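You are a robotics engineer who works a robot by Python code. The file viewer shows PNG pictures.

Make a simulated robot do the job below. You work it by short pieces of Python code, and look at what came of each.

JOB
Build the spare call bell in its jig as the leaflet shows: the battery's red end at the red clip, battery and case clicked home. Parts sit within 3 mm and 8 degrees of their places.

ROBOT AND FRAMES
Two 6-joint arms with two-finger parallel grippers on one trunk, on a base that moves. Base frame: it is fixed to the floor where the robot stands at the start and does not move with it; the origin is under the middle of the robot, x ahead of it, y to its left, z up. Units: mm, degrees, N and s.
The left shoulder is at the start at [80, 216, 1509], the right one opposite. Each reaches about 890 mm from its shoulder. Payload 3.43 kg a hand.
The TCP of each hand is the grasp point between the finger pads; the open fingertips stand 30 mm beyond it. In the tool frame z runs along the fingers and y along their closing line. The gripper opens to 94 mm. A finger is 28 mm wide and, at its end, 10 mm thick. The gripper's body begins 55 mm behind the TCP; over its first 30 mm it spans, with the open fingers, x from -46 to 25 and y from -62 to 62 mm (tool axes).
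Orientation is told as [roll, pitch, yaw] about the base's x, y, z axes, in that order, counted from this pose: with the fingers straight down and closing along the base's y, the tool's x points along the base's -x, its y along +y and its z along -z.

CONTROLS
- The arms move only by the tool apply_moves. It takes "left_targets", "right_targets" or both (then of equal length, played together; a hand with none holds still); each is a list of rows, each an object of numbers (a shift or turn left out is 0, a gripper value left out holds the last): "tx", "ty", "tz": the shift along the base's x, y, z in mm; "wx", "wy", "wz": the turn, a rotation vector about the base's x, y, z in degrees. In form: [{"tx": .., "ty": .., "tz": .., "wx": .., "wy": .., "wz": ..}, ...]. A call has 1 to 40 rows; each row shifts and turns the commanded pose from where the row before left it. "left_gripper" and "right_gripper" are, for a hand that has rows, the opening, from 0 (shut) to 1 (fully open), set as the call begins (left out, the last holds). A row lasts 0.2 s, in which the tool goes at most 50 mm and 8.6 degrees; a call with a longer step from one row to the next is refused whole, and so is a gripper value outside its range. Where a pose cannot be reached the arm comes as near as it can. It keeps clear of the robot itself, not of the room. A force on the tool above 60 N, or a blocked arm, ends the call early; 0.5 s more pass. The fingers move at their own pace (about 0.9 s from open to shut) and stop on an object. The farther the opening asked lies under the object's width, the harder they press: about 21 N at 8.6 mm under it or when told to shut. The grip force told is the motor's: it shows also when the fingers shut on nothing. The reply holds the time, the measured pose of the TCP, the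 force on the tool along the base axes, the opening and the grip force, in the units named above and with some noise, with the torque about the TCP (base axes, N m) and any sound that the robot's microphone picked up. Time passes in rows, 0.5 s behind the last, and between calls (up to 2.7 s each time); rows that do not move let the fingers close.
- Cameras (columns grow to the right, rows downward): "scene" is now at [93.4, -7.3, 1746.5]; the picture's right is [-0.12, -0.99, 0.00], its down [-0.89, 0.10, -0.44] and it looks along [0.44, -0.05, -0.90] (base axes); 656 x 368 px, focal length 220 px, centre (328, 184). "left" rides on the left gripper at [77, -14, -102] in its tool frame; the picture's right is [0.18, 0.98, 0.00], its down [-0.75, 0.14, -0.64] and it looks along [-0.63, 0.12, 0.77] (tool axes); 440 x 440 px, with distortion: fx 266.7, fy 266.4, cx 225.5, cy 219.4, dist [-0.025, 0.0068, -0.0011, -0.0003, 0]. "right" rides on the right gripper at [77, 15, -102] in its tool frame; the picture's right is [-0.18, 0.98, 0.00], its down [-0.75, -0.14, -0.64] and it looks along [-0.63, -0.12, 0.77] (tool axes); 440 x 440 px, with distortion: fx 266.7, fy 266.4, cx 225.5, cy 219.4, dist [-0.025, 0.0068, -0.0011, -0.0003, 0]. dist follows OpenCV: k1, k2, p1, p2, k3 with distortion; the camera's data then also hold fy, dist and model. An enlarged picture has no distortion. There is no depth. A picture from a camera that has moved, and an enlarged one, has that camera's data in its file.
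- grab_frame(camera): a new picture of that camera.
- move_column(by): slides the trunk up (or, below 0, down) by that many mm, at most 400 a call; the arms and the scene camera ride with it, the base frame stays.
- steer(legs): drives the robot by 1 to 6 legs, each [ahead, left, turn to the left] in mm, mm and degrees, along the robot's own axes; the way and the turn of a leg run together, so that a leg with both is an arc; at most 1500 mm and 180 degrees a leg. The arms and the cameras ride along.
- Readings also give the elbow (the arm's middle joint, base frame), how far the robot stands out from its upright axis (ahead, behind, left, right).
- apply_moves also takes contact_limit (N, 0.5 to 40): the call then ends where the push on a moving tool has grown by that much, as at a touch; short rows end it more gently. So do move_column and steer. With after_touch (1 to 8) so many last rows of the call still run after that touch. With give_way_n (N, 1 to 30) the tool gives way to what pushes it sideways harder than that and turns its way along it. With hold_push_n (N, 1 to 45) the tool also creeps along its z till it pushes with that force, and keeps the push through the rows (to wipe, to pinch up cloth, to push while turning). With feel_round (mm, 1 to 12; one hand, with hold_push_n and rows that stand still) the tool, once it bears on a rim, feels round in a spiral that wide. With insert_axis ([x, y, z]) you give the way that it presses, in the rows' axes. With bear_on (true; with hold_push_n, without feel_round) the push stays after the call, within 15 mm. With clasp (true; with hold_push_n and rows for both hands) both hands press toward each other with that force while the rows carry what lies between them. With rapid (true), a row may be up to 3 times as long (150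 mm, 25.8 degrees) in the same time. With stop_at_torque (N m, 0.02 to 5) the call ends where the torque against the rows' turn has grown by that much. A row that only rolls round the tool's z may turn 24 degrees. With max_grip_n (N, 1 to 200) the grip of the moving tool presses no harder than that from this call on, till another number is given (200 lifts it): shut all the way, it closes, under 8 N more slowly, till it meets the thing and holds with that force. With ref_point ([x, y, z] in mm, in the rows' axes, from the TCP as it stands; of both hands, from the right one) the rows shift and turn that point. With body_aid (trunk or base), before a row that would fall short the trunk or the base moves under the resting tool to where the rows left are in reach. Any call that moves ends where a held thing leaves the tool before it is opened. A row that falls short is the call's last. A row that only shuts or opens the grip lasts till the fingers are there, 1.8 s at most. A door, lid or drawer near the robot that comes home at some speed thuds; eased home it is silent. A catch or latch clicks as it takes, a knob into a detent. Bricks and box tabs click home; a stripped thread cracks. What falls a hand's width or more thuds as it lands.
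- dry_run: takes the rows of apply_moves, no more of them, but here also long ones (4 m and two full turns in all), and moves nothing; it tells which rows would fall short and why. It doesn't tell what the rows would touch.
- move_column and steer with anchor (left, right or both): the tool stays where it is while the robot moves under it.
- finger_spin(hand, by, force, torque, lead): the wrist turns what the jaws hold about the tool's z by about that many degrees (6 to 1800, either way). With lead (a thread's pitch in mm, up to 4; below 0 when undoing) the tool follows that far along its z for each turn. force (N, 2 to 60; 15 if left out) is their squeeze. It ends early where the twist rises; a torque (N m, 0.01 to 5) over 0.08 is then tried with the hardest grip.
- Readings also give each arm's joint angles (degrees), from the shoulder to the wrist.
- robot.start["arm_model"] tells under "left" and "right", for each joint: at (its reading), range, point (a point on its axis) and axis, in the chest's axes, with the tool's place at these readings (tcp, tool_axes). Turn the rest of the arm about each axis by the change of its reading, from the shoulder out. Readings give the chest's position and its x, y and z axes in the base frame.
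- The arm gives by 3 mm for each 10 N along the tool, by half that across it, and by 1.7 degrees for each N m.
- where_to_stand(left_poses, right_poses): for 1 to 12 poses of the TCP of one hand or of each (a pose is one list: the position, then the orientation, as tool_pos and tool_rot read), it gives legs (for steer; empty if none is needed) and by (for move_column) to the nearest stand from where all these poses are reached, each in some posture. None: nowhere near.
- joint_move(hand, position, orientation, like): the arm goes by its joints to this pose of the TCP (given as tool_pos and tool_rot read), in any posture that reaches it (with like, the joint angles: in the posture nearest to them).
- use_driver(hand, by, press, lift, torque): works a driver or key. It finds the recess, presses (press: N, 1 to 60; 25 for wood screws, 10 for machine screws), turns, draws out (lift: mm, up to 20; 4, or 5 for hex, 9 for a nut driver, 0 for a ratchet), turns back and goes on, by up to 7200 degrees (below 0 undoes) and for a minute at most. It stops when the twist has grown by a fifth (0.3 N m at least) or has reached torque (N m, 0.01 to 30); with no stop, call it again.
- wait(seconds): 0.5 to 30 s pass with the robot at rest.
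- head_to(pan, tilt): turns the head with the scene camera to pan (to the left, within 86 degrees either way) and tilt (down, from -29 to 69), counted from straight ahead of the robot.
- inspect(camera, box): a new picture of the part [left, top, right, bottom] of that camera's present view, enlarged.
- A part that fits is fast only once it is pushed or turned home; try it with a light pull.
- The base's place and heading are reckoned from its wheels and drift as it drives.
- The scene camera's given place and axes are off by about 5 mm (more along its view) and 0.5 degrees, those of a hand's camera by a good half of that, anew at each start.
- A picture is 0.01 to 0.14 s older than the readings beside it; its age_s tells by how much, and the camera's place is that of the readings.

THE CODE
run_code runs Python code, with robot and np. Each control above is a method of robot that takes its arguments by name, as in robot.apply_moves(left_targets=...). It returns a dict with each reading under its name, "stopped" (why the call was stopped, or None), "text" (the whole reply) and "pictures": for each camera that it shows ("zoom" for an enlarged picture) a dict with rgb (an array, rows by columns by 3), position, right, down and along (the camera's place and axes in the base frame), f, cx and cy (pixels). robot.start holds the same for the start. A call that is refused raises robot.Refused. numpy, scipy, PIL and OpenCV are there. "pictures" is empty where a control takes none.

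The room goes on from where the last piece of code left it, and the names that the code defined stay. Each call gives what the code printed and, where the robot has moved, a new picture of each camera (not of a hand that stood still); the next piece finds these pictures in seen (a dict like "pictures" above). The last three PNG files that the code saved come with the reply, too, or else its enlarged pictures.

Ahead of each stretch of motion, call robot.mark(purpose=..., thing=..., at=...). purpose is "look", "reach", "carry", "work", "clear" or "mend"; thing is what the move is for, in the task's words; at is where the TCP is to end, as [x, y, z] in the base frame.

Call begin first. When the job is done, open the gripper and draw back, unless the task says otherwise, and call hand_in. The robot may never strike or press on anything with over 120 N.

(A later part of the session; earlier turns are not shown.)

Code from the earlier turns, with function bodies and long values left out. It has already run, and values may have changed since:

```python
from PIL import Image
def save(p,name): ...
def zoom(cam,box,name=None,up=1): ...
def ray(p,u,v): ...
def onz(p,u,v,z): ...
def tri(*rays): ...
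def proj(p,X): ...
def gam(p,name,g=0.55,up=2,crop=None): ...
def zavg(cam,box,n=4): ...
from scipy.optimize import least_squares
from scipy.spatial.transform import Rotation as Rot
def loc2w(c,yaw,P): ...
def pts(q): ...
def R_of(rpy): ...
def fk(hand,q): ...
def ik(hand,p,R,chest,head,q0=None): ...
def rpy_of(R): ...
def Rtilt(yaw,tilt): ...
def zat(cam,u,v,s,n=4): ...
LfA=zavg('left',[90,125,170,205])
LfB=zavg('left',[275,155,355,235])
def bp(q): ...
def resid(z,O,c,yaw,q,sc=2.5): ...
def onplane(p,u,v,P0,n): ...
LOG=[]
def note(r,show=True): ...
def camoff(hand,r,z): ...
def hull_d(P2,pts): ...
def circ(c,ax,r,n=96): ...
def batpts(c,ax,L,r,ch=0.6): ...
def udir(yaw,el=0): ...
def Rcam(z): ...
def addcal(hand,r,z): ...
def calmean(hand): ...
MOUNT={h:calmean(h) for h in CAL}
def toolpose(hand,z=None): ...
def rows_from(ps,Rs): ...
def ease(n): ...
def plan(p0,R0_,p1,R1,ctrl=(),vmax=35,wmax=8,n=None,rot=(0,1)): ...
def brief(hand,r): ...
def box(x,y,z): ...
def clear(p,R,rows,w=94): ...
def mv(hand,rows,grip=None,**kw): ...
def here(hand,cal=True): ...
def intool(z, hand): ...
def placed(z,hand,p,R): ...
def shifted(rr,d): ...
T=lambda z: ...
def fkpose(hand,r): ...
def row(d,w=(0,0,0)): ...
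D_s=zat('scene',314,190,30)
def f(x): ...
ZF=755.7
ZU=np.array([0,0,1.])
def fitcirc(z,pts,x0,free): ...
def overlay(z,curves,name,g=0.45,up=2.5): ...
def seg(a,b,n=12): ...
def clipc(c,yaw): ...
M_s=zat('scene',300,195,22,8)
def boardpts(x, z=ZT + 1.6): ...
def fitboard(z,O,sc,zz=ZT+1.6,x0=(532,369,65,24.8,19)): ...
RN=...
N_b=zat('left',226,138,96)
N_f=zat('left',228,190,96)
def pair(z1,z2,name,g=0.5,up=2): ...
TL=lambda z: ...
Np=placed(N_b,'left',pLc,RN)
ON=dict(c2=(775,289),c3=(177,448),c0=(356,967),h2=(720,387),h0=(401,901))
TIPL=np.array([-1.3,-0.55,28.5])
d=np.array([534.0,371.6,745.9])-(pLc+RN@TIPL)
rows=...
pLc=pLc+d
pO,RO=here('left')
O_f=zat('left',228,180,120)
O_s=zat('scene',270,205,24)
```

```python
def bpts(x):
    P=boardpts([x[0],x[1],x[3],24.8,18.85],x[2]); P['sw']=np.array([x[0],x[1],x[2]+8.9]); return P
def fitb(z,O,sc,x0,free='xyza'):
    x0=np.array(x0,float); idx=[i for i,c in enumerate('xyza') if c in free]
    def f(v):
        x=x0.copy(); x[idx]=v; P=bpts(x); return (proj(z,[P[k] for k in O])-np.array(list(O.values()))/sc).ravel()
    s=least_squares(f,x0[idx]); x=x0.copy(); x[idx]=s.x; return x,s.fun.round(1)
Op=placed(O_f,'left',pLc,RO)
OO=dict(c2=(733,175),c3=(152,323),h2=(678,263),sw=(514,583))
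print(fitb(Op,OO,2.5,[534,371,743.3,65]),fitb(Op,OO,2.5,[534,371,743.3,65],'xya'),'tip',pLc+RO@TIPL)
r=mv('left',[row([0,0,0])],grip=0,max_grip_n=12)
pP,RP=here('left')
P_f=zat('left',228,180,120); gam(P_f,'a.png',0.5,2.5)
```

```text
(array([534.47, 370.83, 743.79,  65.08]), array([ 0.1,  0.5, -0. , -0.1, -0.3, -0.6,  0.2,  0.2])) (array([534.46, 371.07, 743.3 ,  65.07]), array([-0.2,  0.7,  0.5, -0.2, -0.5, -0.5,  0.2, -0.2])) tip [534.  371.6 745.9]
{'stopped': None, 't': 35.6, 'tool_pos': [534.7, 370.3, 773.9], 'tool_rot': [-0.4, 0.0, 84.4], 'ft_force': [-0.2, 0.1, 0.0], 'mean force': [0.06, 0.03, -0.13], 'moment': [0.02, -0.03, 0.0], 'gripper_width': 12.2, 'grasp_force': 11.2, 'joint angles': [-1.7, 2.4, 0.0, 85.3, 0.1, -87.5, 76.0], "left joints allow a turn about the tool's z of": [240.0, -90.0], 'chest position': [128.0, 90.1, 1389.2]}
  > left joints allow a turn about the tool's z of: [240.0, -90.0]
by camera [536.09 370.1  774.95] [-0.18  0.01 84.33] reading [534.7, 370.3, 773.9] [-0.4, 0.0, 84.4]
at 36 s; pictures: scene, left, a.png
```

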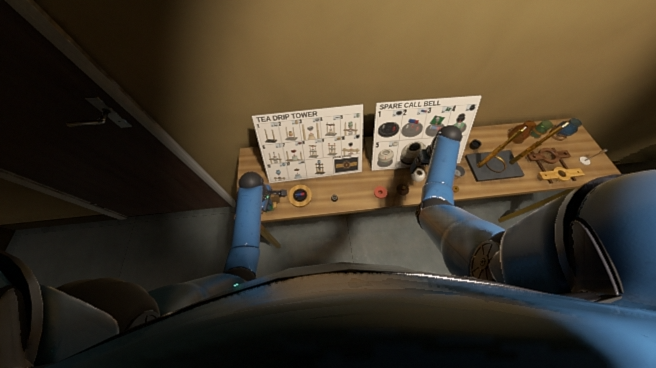

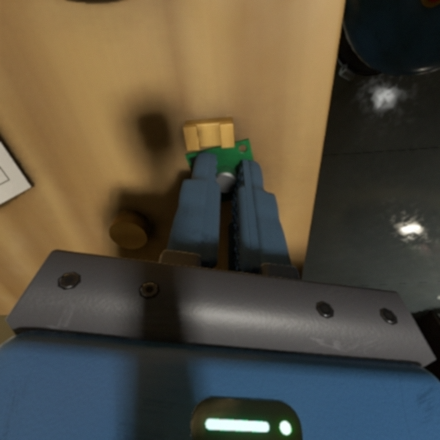

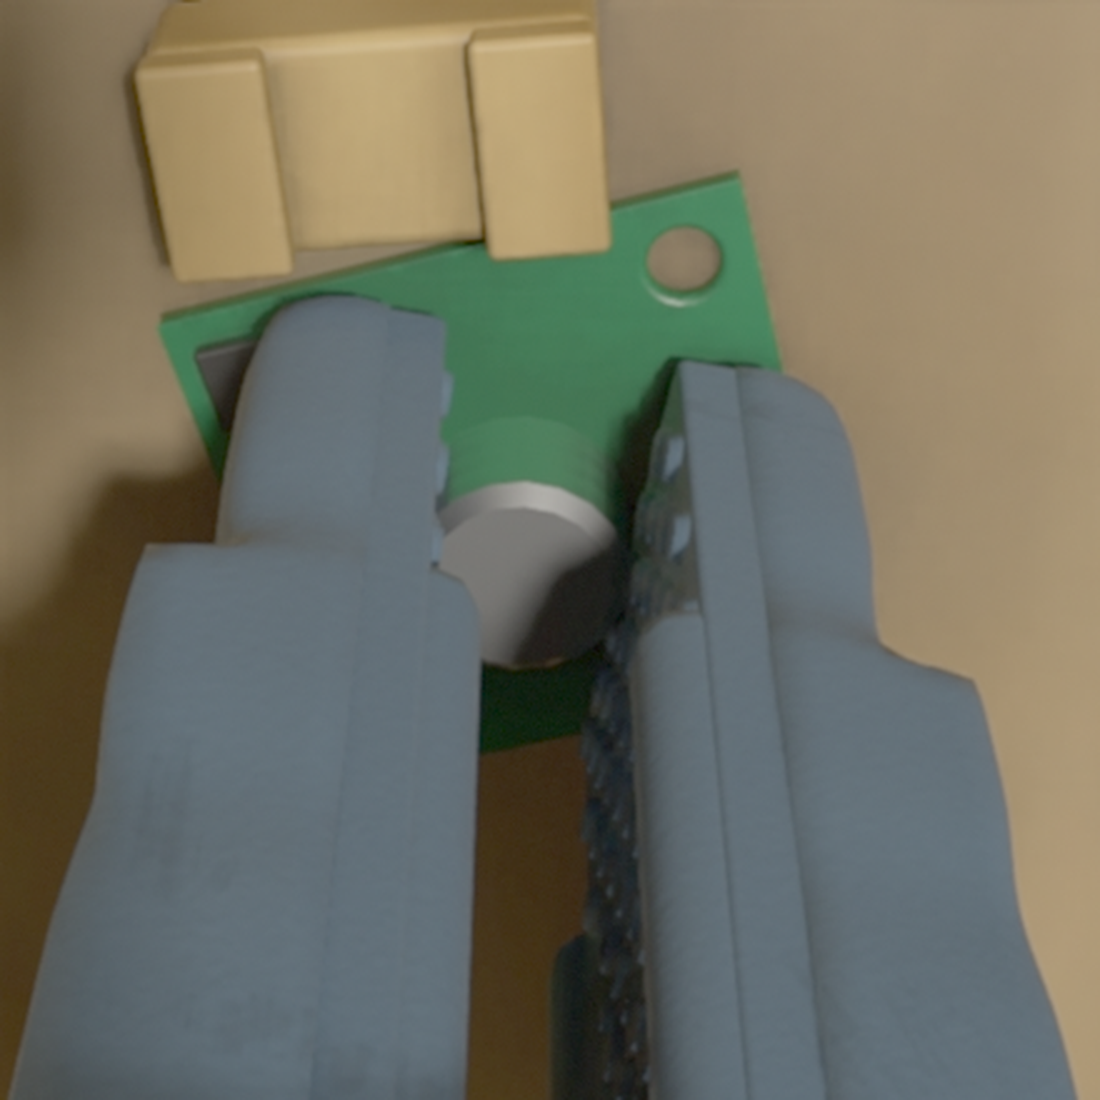

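```python
Pp=placed(P_f,'left',pLc,RO)
OP=dict(c2=(738,178),c3=(158,325),h2=(683,266),sw=(519,586))
xb,e=fitb(Pp,OP,2.5,[534,371,743.6,65],'xya'); print(xb,e)
BRD_T=RO.T@(xb[:3]-pLc); print(BRD_T)
ZFL=757.7
R1=Rot.from_euler('z',9.6-45-xb[3],degrees=True).as_matrix()@RO
p1=np.array([592.5,242.5,ZFL+38])-R1@BRD_T
rows=plan(pLc,RO,p1,R1,ctrl=[pLc+[0,0,60],pLc+[0,0,80],p1+[0,0,35]],vmax=20,rot=(0.1,0.97)); print(len(rows),p1,clear(pLc,RO,rows,13),rows[:3])
d=robot.dry_run(left_targets=rows); print(d['text'])
if 'every row' in d['text']:
    robot.mark(purpose='carry',thing='circuit board',at=[float(v) for v in p1-[0,0,24.7]])
    r=mv('left',rows); pLc,RLc=p1.copy(),R1.copy()
    pQ,RQ=here('left')
    Q_f=zat('left',228,180,120); gam(Q_f,'a.png',0.5,2.5)
    Q_j=zat('left',228,150,130); gam(Q_j,'b.png',0.5,2.5)
    Q_s=zat('scene',300,191,26); gam(Q_s,'c.png',0.6,2)
```

```text
[534.16 371.08 743.6   65.02] [ 0.1  0.6 -0.   0.  -0.3 -0.6  0.2 -0.1]
[-0.8  -0.74 30.8 ]
18 [591.96 243.57 826.5 ] [ 74.46 832.41 747.6 ] [{'tx': 0.0006397502254458232, 'ty': -0.0013804547350559915, 'tz': 3.2900037705195473, 'wx': 0.0, 'wy': 0.0, 'wz': 0.0}, {'tx': 0.017381903063210302, 'ty': -0.03750671658679039, 'tz': 6.579838286907261, 'wx': 0.0, 'wy': 0.0, 'wz': 0.0}, {'tx': 0.14182965067084297, 'ty': -0.3060403968427181, 'tz': 9.86327798529669, 'wx': 0.0, 'wy': 0.0, 'wz': 0.0}]
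every row is in reach
{'stopped': None, 't': 39.6, 'tool_pos': [592.7, 245.6, 826.7], 'tool_rot': [-0.1, 0.1, -16.2], 'ft_force': [0.9, 1.3, -0.8], 'moment': [-0.03, 0.03, 0.01], 'gripper_width': 12.1, 'grasp_force': 11.0, 'joint angles': [-19.9, 11.9, 0.0, 83.0, 0.1, -94.9, -6.5], "left joints allow a turn about the tool's z of": [160.0, -170.0], 'chest position': [128.0, 90.0, 1389.2]}
  > left joints allow a turn about the tool's z of: [160.0, -170.0]
by camera [594.5  243.92 825.75] [  0.02   0.12 -16.37] reading [592.7, 245.6, 826.7] [-0.1, 0.1, -16.2]
at 40 s; pictures: scene, left, a.png, b.png, c.png
```

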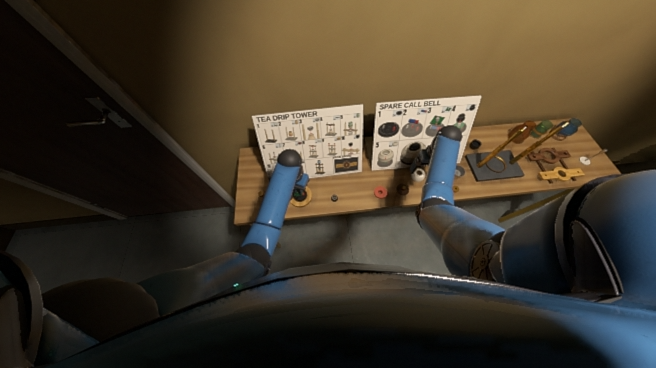

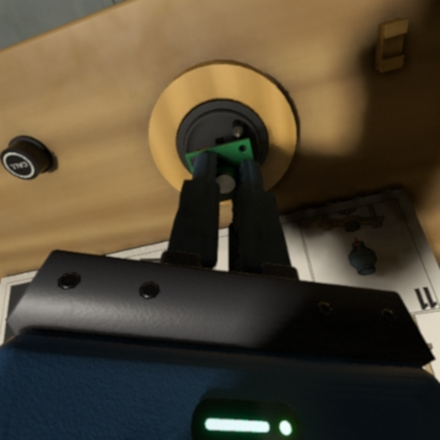

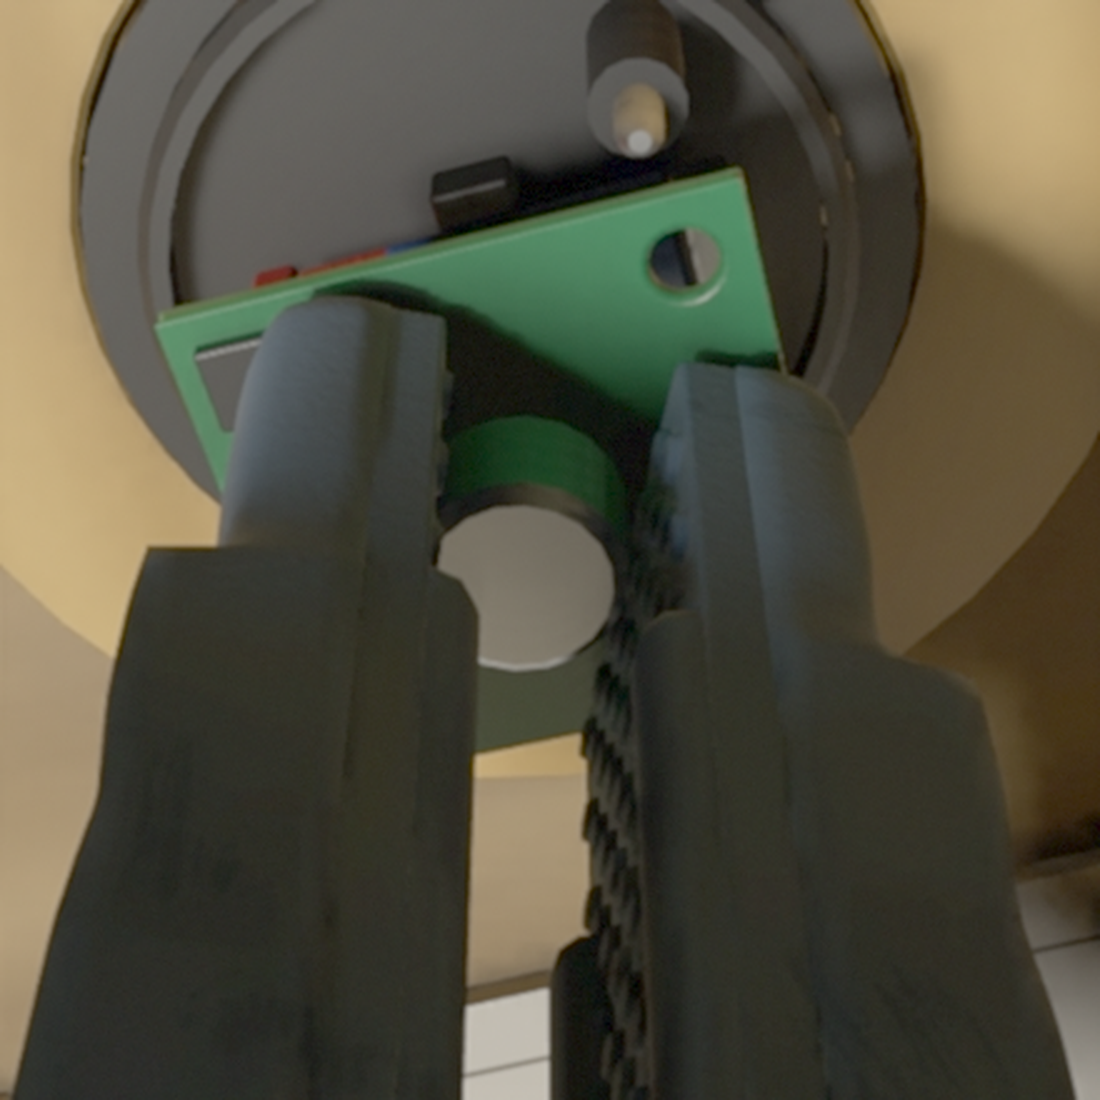

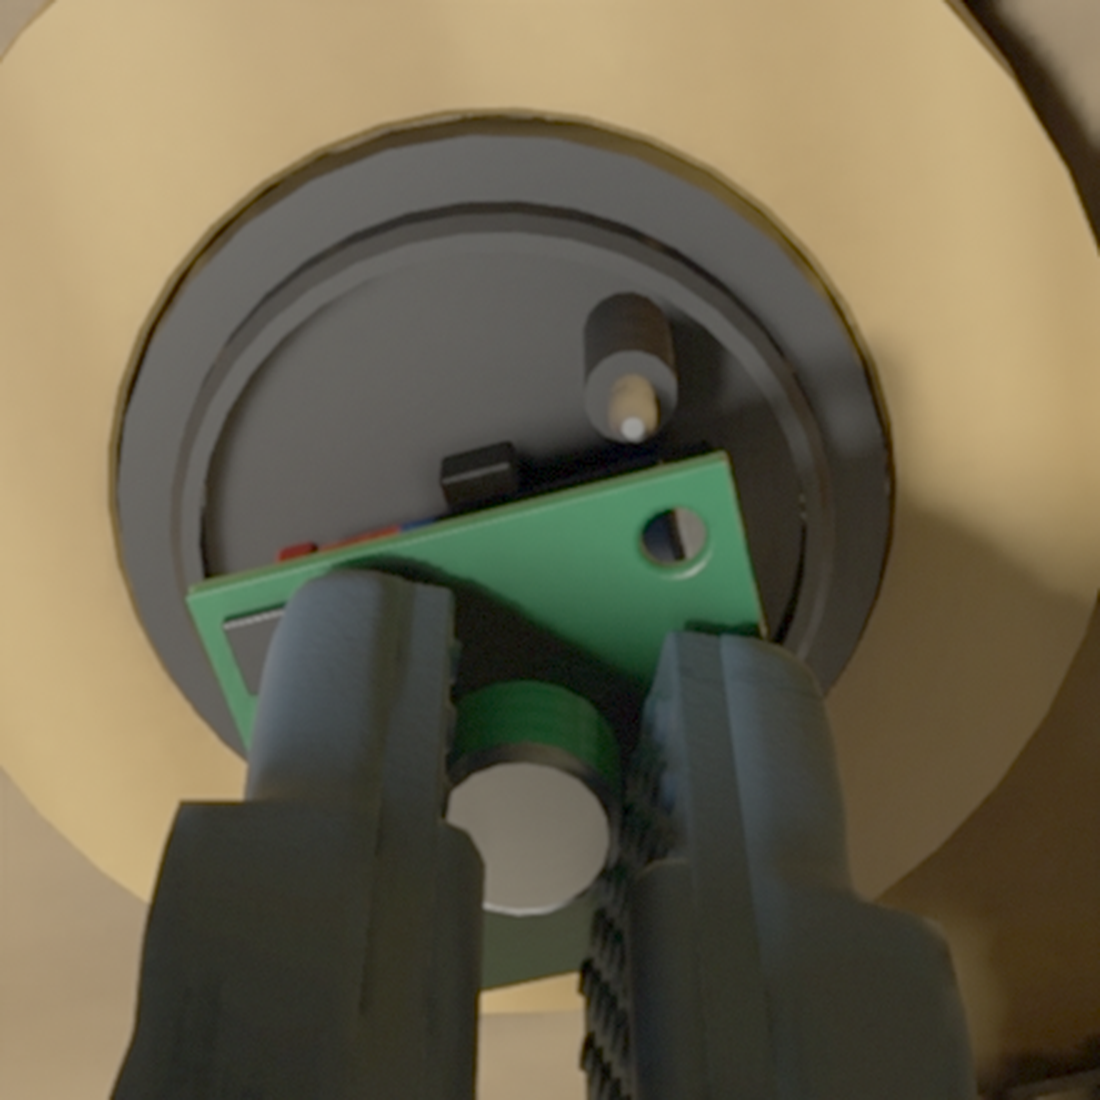

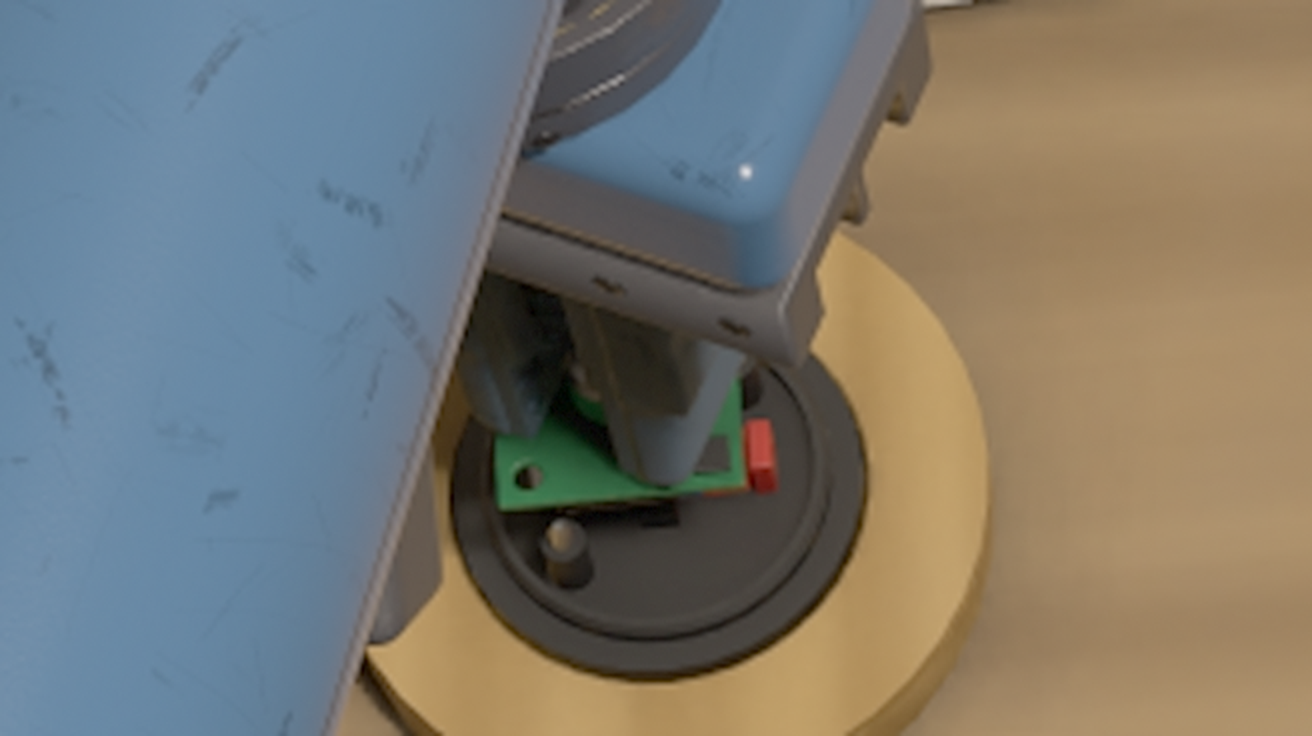

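```python
Qp=placed(Q_j,'left',pLc,RQ); Qf=placed(Q_f,'left',pLc,RQ)
zb=(pLc+RQ@BRD_T)[2]
xb,e=fitb(Qf,dict(c2=(739,177),c3=(157,325),h2=(684,266),sw=(520,586)),2.5,[592,242,zb,-35],'xya'); print('board',xb,e,'near hole',bpts(xb)['h2'])
oQ=np.array([(500,135),(400,147),(290,196),(190,290),(135,395),(116,490),(130,590),(180,690),(245,758),(620,148),(720,199),(810,285),(870,390),(890,500),(878,590),(828,692)])/2.5
rQ=np.array([(500,214),(400,229),(300,280),(215,375),(175,490),(173,560),(600,224),(700,272),(780,350),(825,450),(835,540),(812,645)])/2.5
for fr in ('xy','xyz','xyr'):
    print(fr,*fitcirc(Qp,oQ,[592,242,ZFL,31.0],fr)); print(fr,*fitcirc(Qp,rQ,[592,242,ZFL+3,26.5],fr))
for dz in (-1,0,1): print(dz,'pin',onz(Qp,632/2.5,429/2.5,ZFL+17.4+dz),'shoulder',onz(Qp,631/2.5,397/2.5,ZFL+11.7+dz))
def ang(v): return np.degrees(np.arctan2(v[1],v[0]))
print('scene pins now',ang(onz(M_s,757/2,212/2,773)-onz(M_s,563/2,417/2,773)),'before',ang(onz(D_s,389/2,372/2,773)-onz(D_s,239/2,531/2,773)))
print('scene: hole',onz(Q_s,527/2,474/2,ZF+38),'pin',onz(Q_s,560/2,526/2,ZF+17.4),'edge',ang(onz(Q_s,745/2,486/2,ZF+38)-onz(Q_s,500/2,508/2,ZF+38)))
```

```text
board [592.45 242.66 795.69 -35.86] [-0.   0.9  0.4  0.  -0.5 -0.8  0.1 -0.2] near hole [577.17 253.7  795.69]
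xy [593.3  240.94 757.7   31.  ] [-0.32 -0.01 -0.59 -0.98 -0.15  1.59  1.33  0.06 -1.59  1.52 -0.13 -1.22
 -0.    0.8   0.82 -0.45]
xy [593.39 241.04 760.7   26.5 ] [-0.39 -0.25 -0.58 -0.78 -0.03  1.02  1.04  0.58  0.46 -0.65 -0.63  0.02]
xyz [593.28 240.95 757.78  31.  ] [-0.32 -0.01 -0.6  -1.   -0.19  1.53  1.26 -0.02 -1.69  1.51 -0.15 -1.26
 -0.05  0.74  0.73 -0.55]
xyz [593.41 241.04 760.64  26.5 ] [-0.4  -0.26 -0.57 -0.76  0.01  1.07  1.03  0.58  0.47 -0.62 -0.59  0.07]
xyr [593.31 240.94 757.7   31.01] [-0.32 -0.01 -0.6  -1.   -0.19  1.53  1.26 -0.02 -1.69  1.51 -0.15 -1.26
 -0.05  0.74  0.73 -0.55]
xyr [593.38 241.04 760.7   26.49] [-0.4  -0.26 -0.57 -0.76  0.01  1.07  1.03  0.58  0.47 -0.62 -0.59  0.07]
-1 pin [578.57 251.81 774.1 ] shoulder [578.51 251.94 768.4 ]
0 pin [578.15 251.81 775.1 ] shoulder [578.11 251.94 769.4 ]
1 pin [577.74 251.8  776.1 ] shoulder [577.71 251.93 770.4 ]
scene pins now -35.61585935242066 before -35.51885609372297
scene: hole [570.43 255.23 793.7 ] pin [571.01 253.13 773.1 ] edge -80.97130075375082
at 40 s; pictures: none, as the robot has not moved
```

```python
rows=[row([0.8/3,-1.8/3,-4],[0,0,0.1])]*3+[row([0,0,-3]),row([0,0,-2])]+[row([0,0,-0.9])]*10
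r=mv('left',rows,contact_limit=2.5)
pS,RS=here('left'); print('board top over floor',(pS+RS@BRD_T)[2]-ZFL, 'fk',fkpose('left',r)[0]-fkpose('left',LOG[-2])[0])
S_f=zat('left',228,180,120); gam(S_f,'a.png',0.5,2.5)
S_j=zat('left',228,165,140); gam(S_j,'b.png',0.5,2.5)
S_s=zat('scene',300,191,26); gam(S_s,'c.png',0.6,2)
```

```text
{'stopped': "stopped in row 14 (left hand): the force on the tool changed by as much as was asked; the commanded pose now lies on the row's line, as far along as the tool got", 't': 42.9, 'tool_pos': [594.7, 241.8, 803.4], 'tool_rot': [-0.1, 0.1, -16.2], 'ft_force': [-0.4, 0.6, 0.5], 'moment': [0.02, -0.01, -0.01], 'gripper_width': 12.1, 'grasp_force': 11.3, 'joint angles': [-20.0, 12.3, 0.0, 78.2, 0.1, -90.6, -6.3], "left joints allow a turn about the tool's z of": [160.0, -170.0], 'chest position': [127.9, 90.0, 1389.2]}
  > left joints allow a turn about the tool's z of: [160.0, -170.0]
  > stopped in row 14 (left hand): the force on the tool changed by as much as was asked; the commanded pose now lies on the row's line, as far along as the tool got
by camera [594.15 242.29 803.68] [ -0.03   0.09 -16.17] reading [594.7, 241.8, 803.4] [-0.1, 0.1, -16.2]
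board top over floor 15.175804323233478 fk [  0.14  -0.8  -23.7 ]
at 43 s; pictures: scene, left, a.png, b.png, c.png
```

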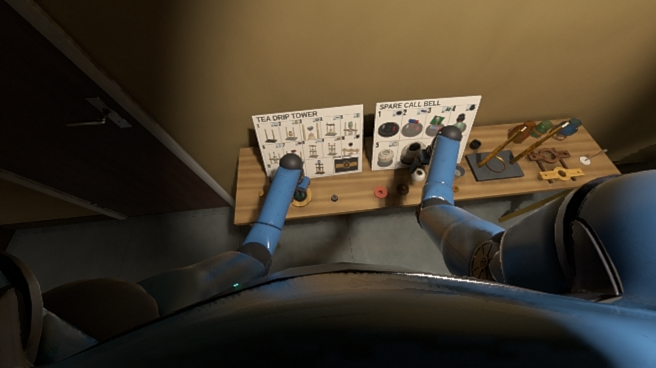

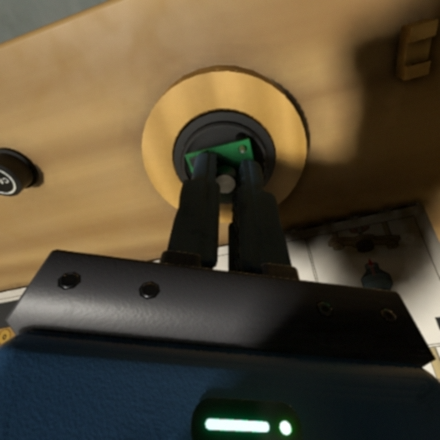

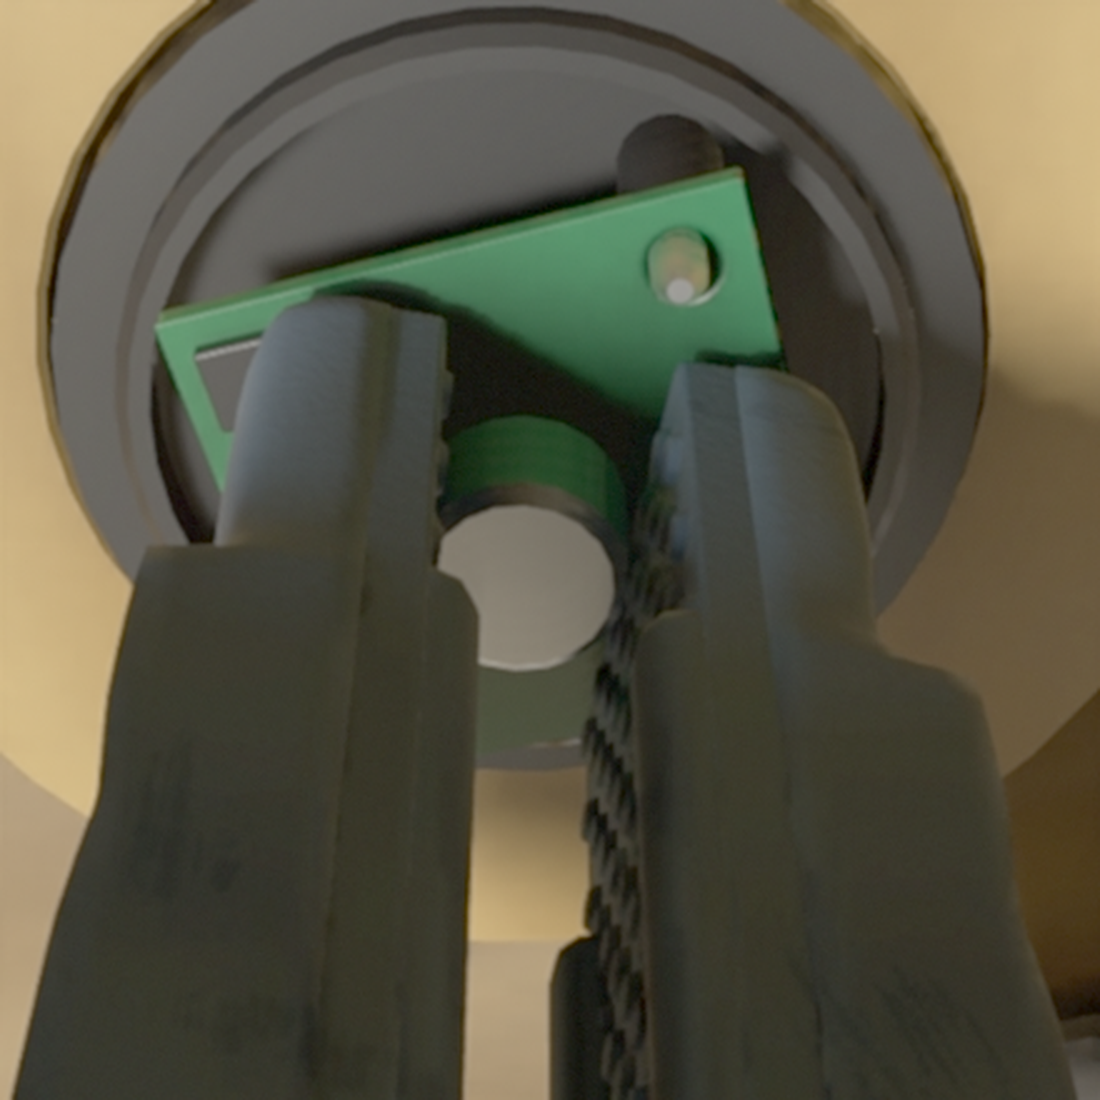

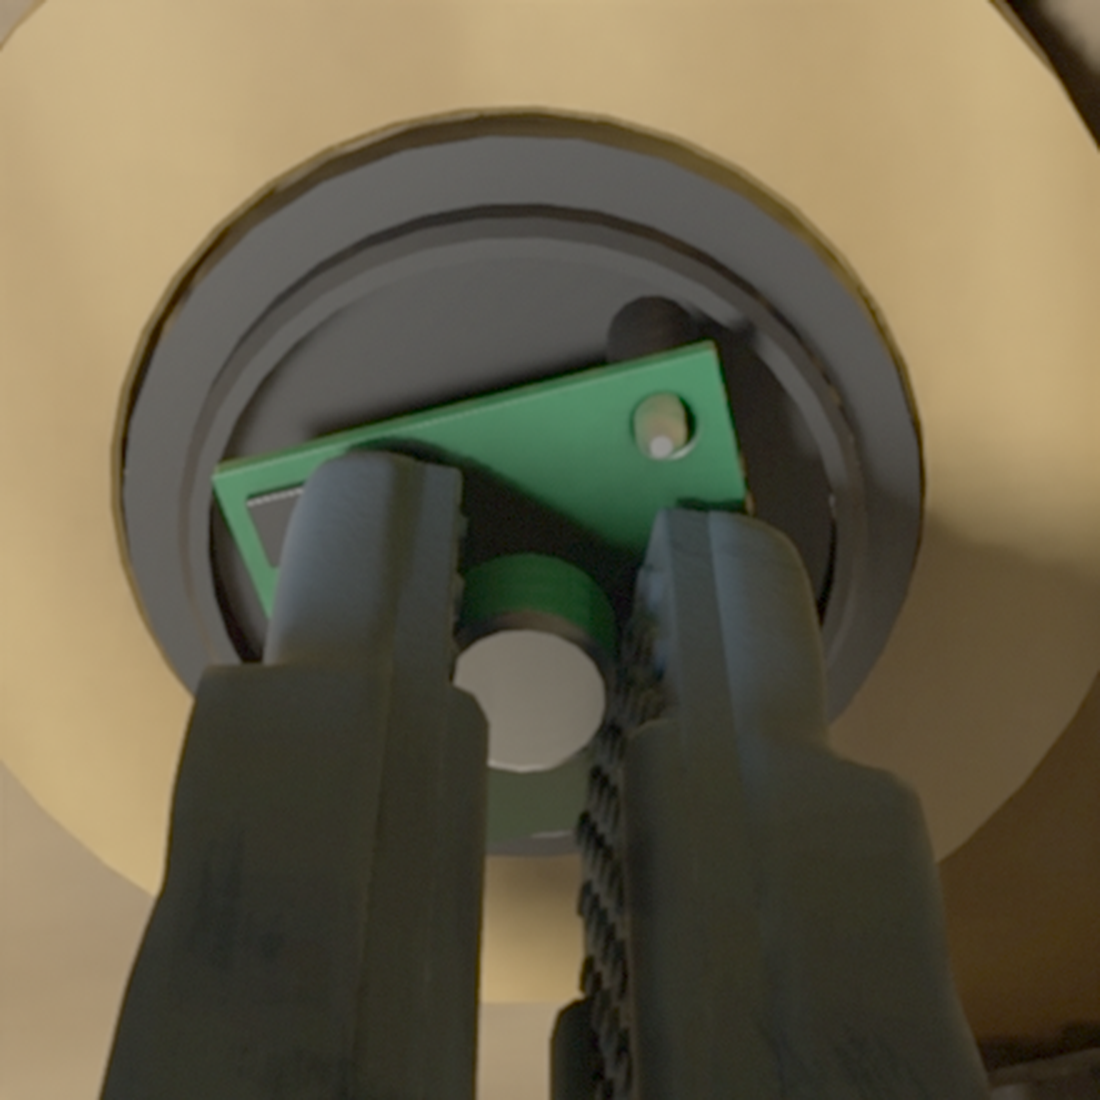

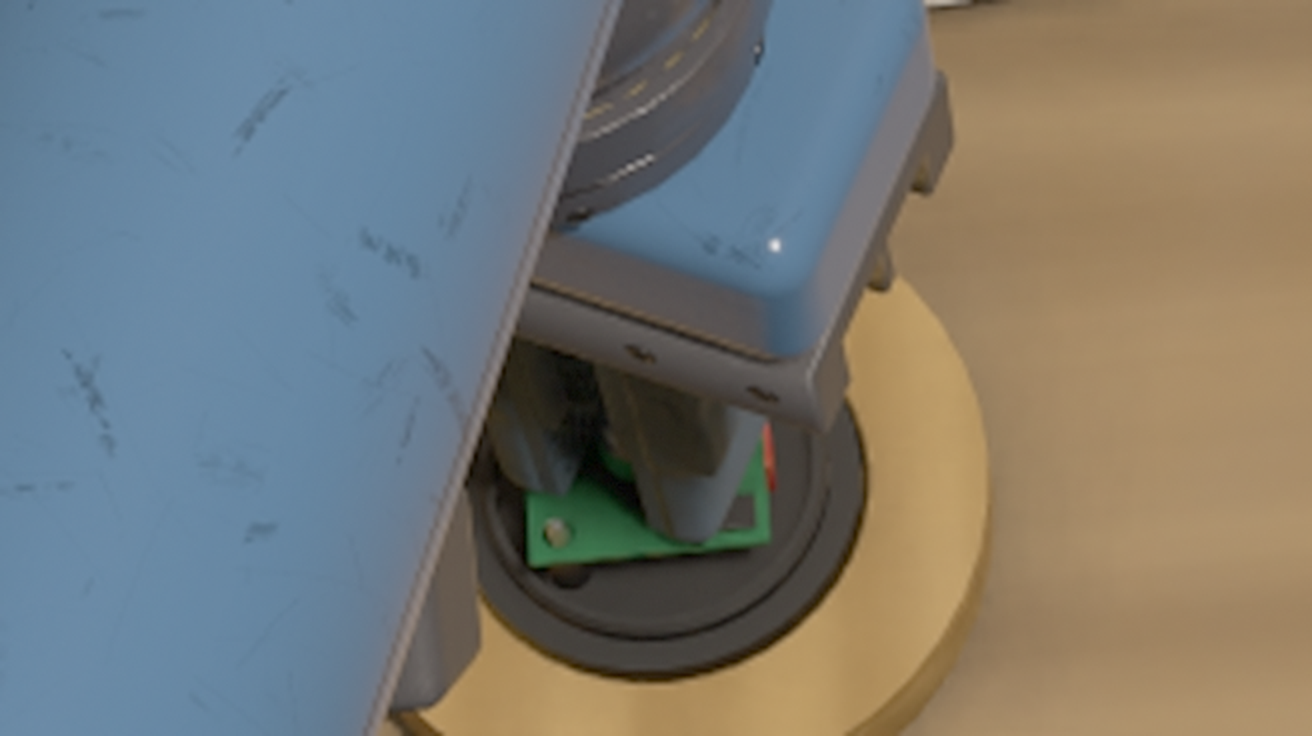

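```python
pSc=pLc+[0.8,-1.8,-23.6]; RSc=Rot.from_euler('z',0.3,degrees=True).as_matrix()@RLc
robot.mark(purpose='clear',thing='circuit board',at=[float(v) for v in pSc+[0,0,20]])
r=mv('left',[row([0,0,0])],grip=34)
T_j=zat('left',228,175,140); gam(T_j,'b.png',0.5,2.5)
p1=np.array([592.,93.,812.]); R1=Rot.from_euler('z',-4.3,degrees=True).as_matrix()@RSc
rows=plan(pSc,RSc,p1,R1,ctrl=[pSc+[0,0,45],pSc+[0,-20,50],p1+[0,0,35]],vmax=25,rot=(0.2,0.9)); print(len(rows),clear(pSc,RSc,rows,34),rows[:3])
robot.mark(purpose='reach',thing='button',at=[592.,93.,775.])
r=mv('left',rows); pLc,RLc=p1.copy(),R1.copy()
pU,RU=here('left')
U_b=zat('left',224,150,70); gam(U_b,'a.png',0.45,2.5)
U_s=zat('scene',300,195,22,8); gam(U_s,'c.png',0.6,2)
```

```text
{'stopped': None, 't': 43.6, 'tool_pos': [594.8, 241.7, 803.0], 'tool_rot': [-0.1, 0.1, -16.2], 'ft_force': [-0.2, 0.7, -0.4], 'mean force': [0.04, 0.3, 0.05], 'moment': [-0.02, 0.01, 0.0], 'gripper_width': 34.6, 'grasp_force': 0.2, 'joint angles': [-20.0, 12.4, 0.0, 78.1, 0.1, -90.5, -6.2], "left joints allow a turn about the tool's z of": [160.0, -170.0], 'chest position': [128.1, 90.0, 1389.2]}
  > left joints allow a turn about the tool's z of: [160.0, -170.0]
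11 [ 62.24 863.41 778.56] [{'tx': -0.00011393537488402217, 'ty': -0.14919729908632462, 'tz': 5.788769985388058, 'wx': 0.0, 'wy': 0.0, 'wz': 0.0}, {'tx': -0.0037460784768654776, 'ty': -1.7758381664145872, 'tz': 11.420727620484286, 'wx': 0.0, 'wy': 0.0, 'wz': 0.0}, {'tx': -0.033582229919375095, 'ty': -9.511552465246552, 'tz': 14.170237536122613, 'wx': 0.0, 'wy': 0.0, 'wz': 0.0}]
{'stopped': None, 't': 46.2, 'tool_pos': [591.8, 93.2, 811.6], 'tool_rot': [-0.3, 0.0, -20.2], 'ft_force': [0.4, -0.2, -0.2], 'moment': [0.02, -0.02, -0.01], 'gripper_width': 34.6, 'grasp_force': 0.2, 'joint angles': [-37.8, 20.7, 0.0, 67.9, 0.3, -88.5, 7.5], "left joints allow a turn about the tool's z of": [180.0, -160.0], 'chest position': [128.1, 89.9, 1389.2]}
  > left joints allow a turn about the tool's z of: [180.0, -160.0]
by camera [594.81  94.59 812.46] [ -0.19  -0.08 -20.28] reading [591.8, 93.2, 811.6] [-0.3, 0.0, -20.2]
at 46 s; pictures: scene, left, b.png, a.png, c.png
```

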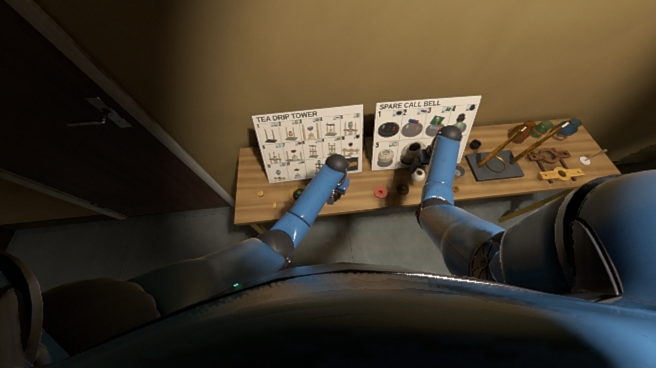

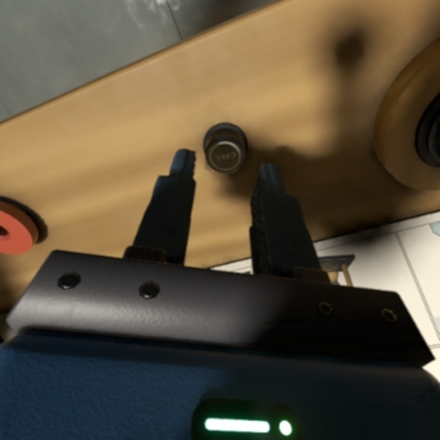

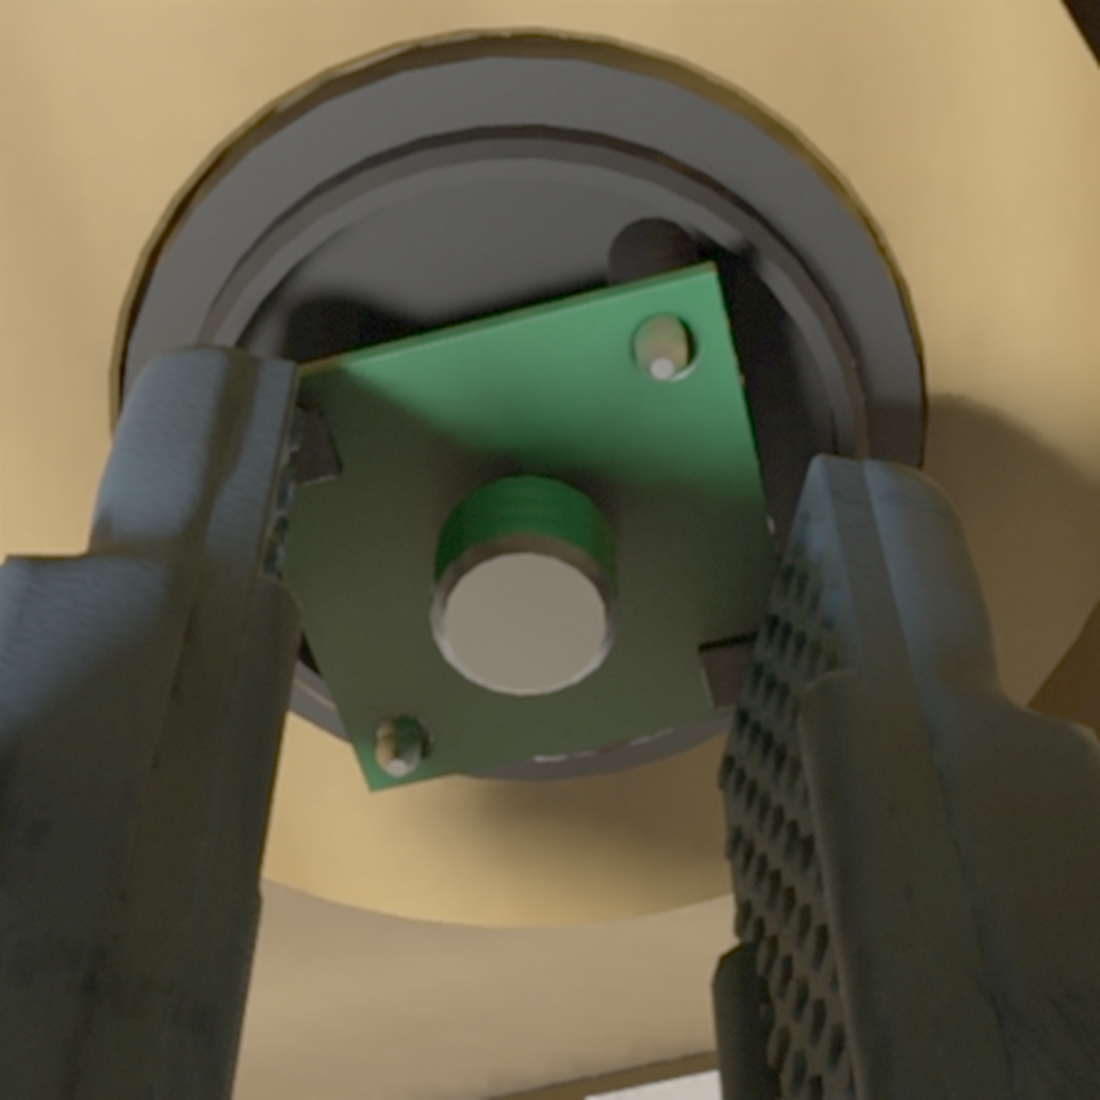

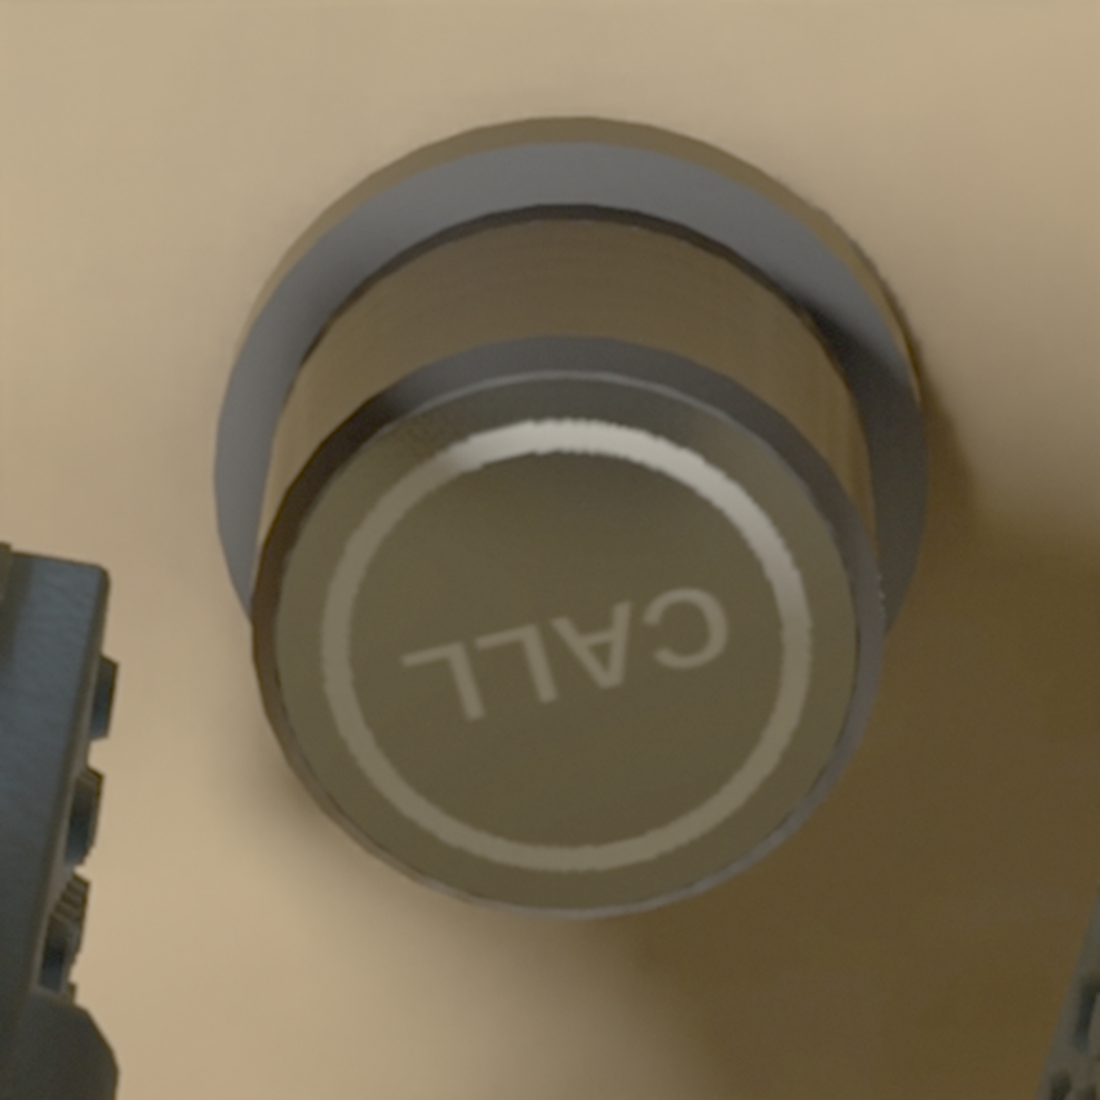

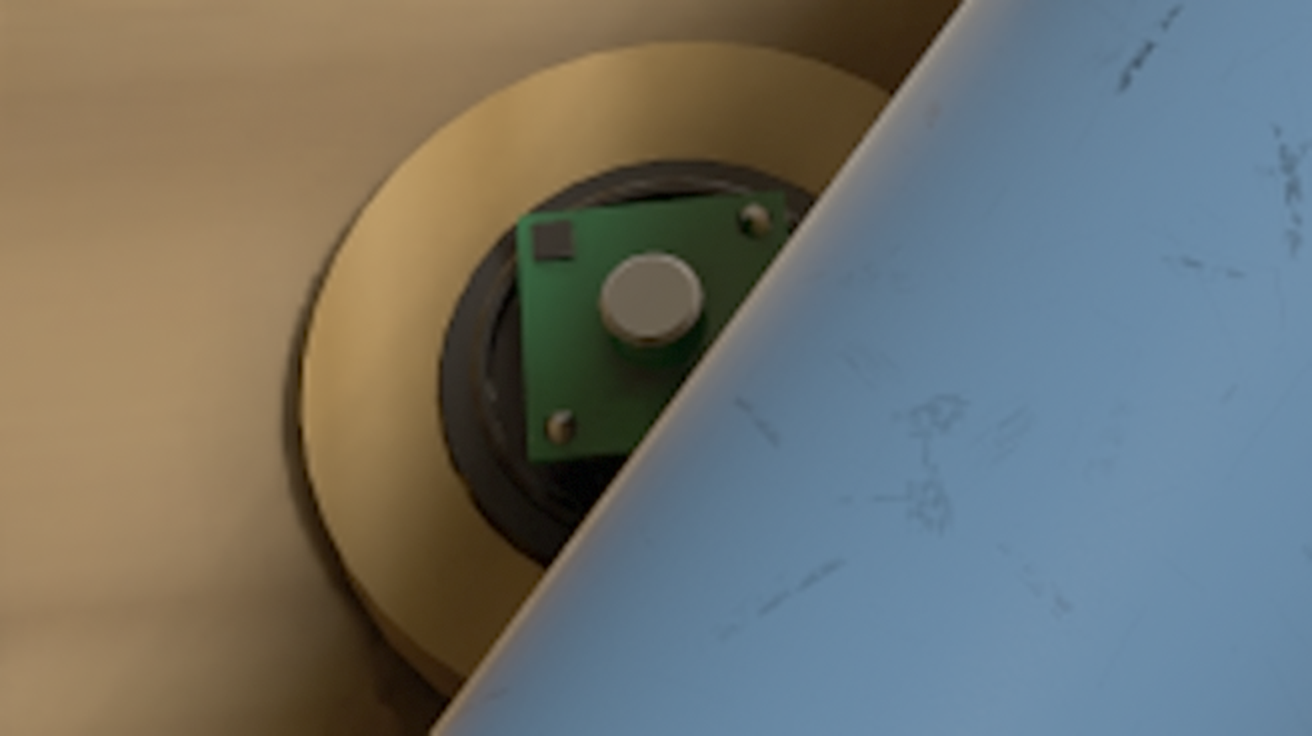

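```python
Up=placed(U_b,'left',pLc,RU); ZTL=742.0
fb=np.array([(570,116),(470,130),(370,176),(285,254),(680,133),(770,180),(850,253)])/2.5
ft=np.array([(570,141),(450,160),(350,214),(270,302),(225,400),(213,480),(222,560),(245,617),(690,160),(790,217),(870,305),(915,400),(927,480),(916,570),(890,632)])/2.5
ring=np.array([(570,418),(320,645),(811,640),(570,871),(395,483),(742,483),(395,805),(735,808)])/2.5
cyl=np.array([(570,336),(440,361),(330,437),(265,545),(250,625),(700,362),(810,440),(870,545),(885,630)])/2.5
def f(x):
    c=x[:2]; C=lambda h,r:proj(Up,circ([*c,ZTL+h],ZU,r,180))
    return np.r_[hull_d(C(0,x[2]),fb),hull_d(C(x[3],x[2]),ft),hull_d(C(x[4],x[5]),ring),hull_d(C(x[6],x[7]),cyl)]
s=least_squares(f,[592,92,15,2,15,10,14,12]); print(s.x,np.abs(s.fun).max()); BT=s.x.copy()
print('tip',pLc+RU@TIPL)
t=onz(Up,402/2.5,656/2.5,ZTL+BT[4])-onz(Up,680/2.5,589/2.5,ZTL+BT[4]); print('text yaw',np.degrees(np.arctan2(t[0],-t[1])))
Tp=placed(T_j,'left',pSc,RS)
xbT,e=fitb(Tp,dict(c2=(714,269),c0=(370,792),h2=(667,348),h0=(406,744),sw=(526,622)),2.5,[593,241,771,-35]); print('seated board',xbT,e)
```

```text
[591.74  92.08  15.34   2.89  17.29   9.94  16.38  12.84] 1.339219991022759
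tip [593.03  91.93 783.5 ]
text yaw 5.110370254790089
seated board [592.72 241.04 773.38 -35.43] [ 0.2  1.   0.2  0.9 -0.3 -1.2 -0.2 -1.2  0.2  0.5]
at 46 s; pictures: none, as the robot has not moved
```

```python
d=np.array([BT[0],BT[1],ZTL+6.5])-(pLc+RU@TIPL); print(d)
rows=plan(pLc,RLc,pLc+d,RLc,n=6)
r=mv('left',rows); pLc=pLc+d
if r['stopped'] is None and abs(r['left_ft_force'][2])<3:
    r=mv('left',[row([0,0,0])],grip=0,max_grip_n=12)
pV,RV=here('left')
V_b=zat('left',226,178,90); gam(V_b,'a.png',0.45,2.5)
```

```text
[ -1.29   0.15 -35.  ]
{'stopped': None, 't': 47.8, 'tool_pos': [591.8, 92.9, 777.2], 'tool_rot': [-0.3, 0.0, -20.2], 'ft_force': [-0.3, -0.7, 0.4], 'moment': [0.01, 0.02, 0.01], 'gripper_width': 34.6, 'grasp_force': 0.1, 'joint angles': [-37.8, 22.0, 0.0, 59.2, 0.3, -81.1, 7.5], "left joints allow a turn about the tool's z of": [180.0, -160.0], 'chest position': [128.0, 90.0, 1389.2]}
  > left joints allow a turn about the tool's z of: [180.0, -160.0]
{'stopped': None, 't': 49.2, 'tool_pos': [592.6, 93.6, 778.2], 'tool_rot': [-0.3, 0.0, -20.2], 'ft_force': [0.1, 0.3, 0.8], 'mean force': [0.01, -0.1, -0.01], 'moment': [0.02, -0.02, -0.04], 'gripper_width': 24.4, 'grasp_force': 12.3, 'joint angles': [-37.7, 22.0, 0.0, 59.5, 0.3, -81.4, 7.4], "left joints allow a turn about the tool's z of": [180.0, -160.0], 'chest position': [128.1, 89.9, 1389.2]}
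  > left joints allow a turn about the tool's z of: [180.0, -160.0]
by camera [592.68  94.69 778.13] [ -0.4    0.05 -20.24] reading [592.6, 93.6, 778.2] [-0.3, 0.0, -20.2]
at 49 s; pictures: scene, left, a.png
```

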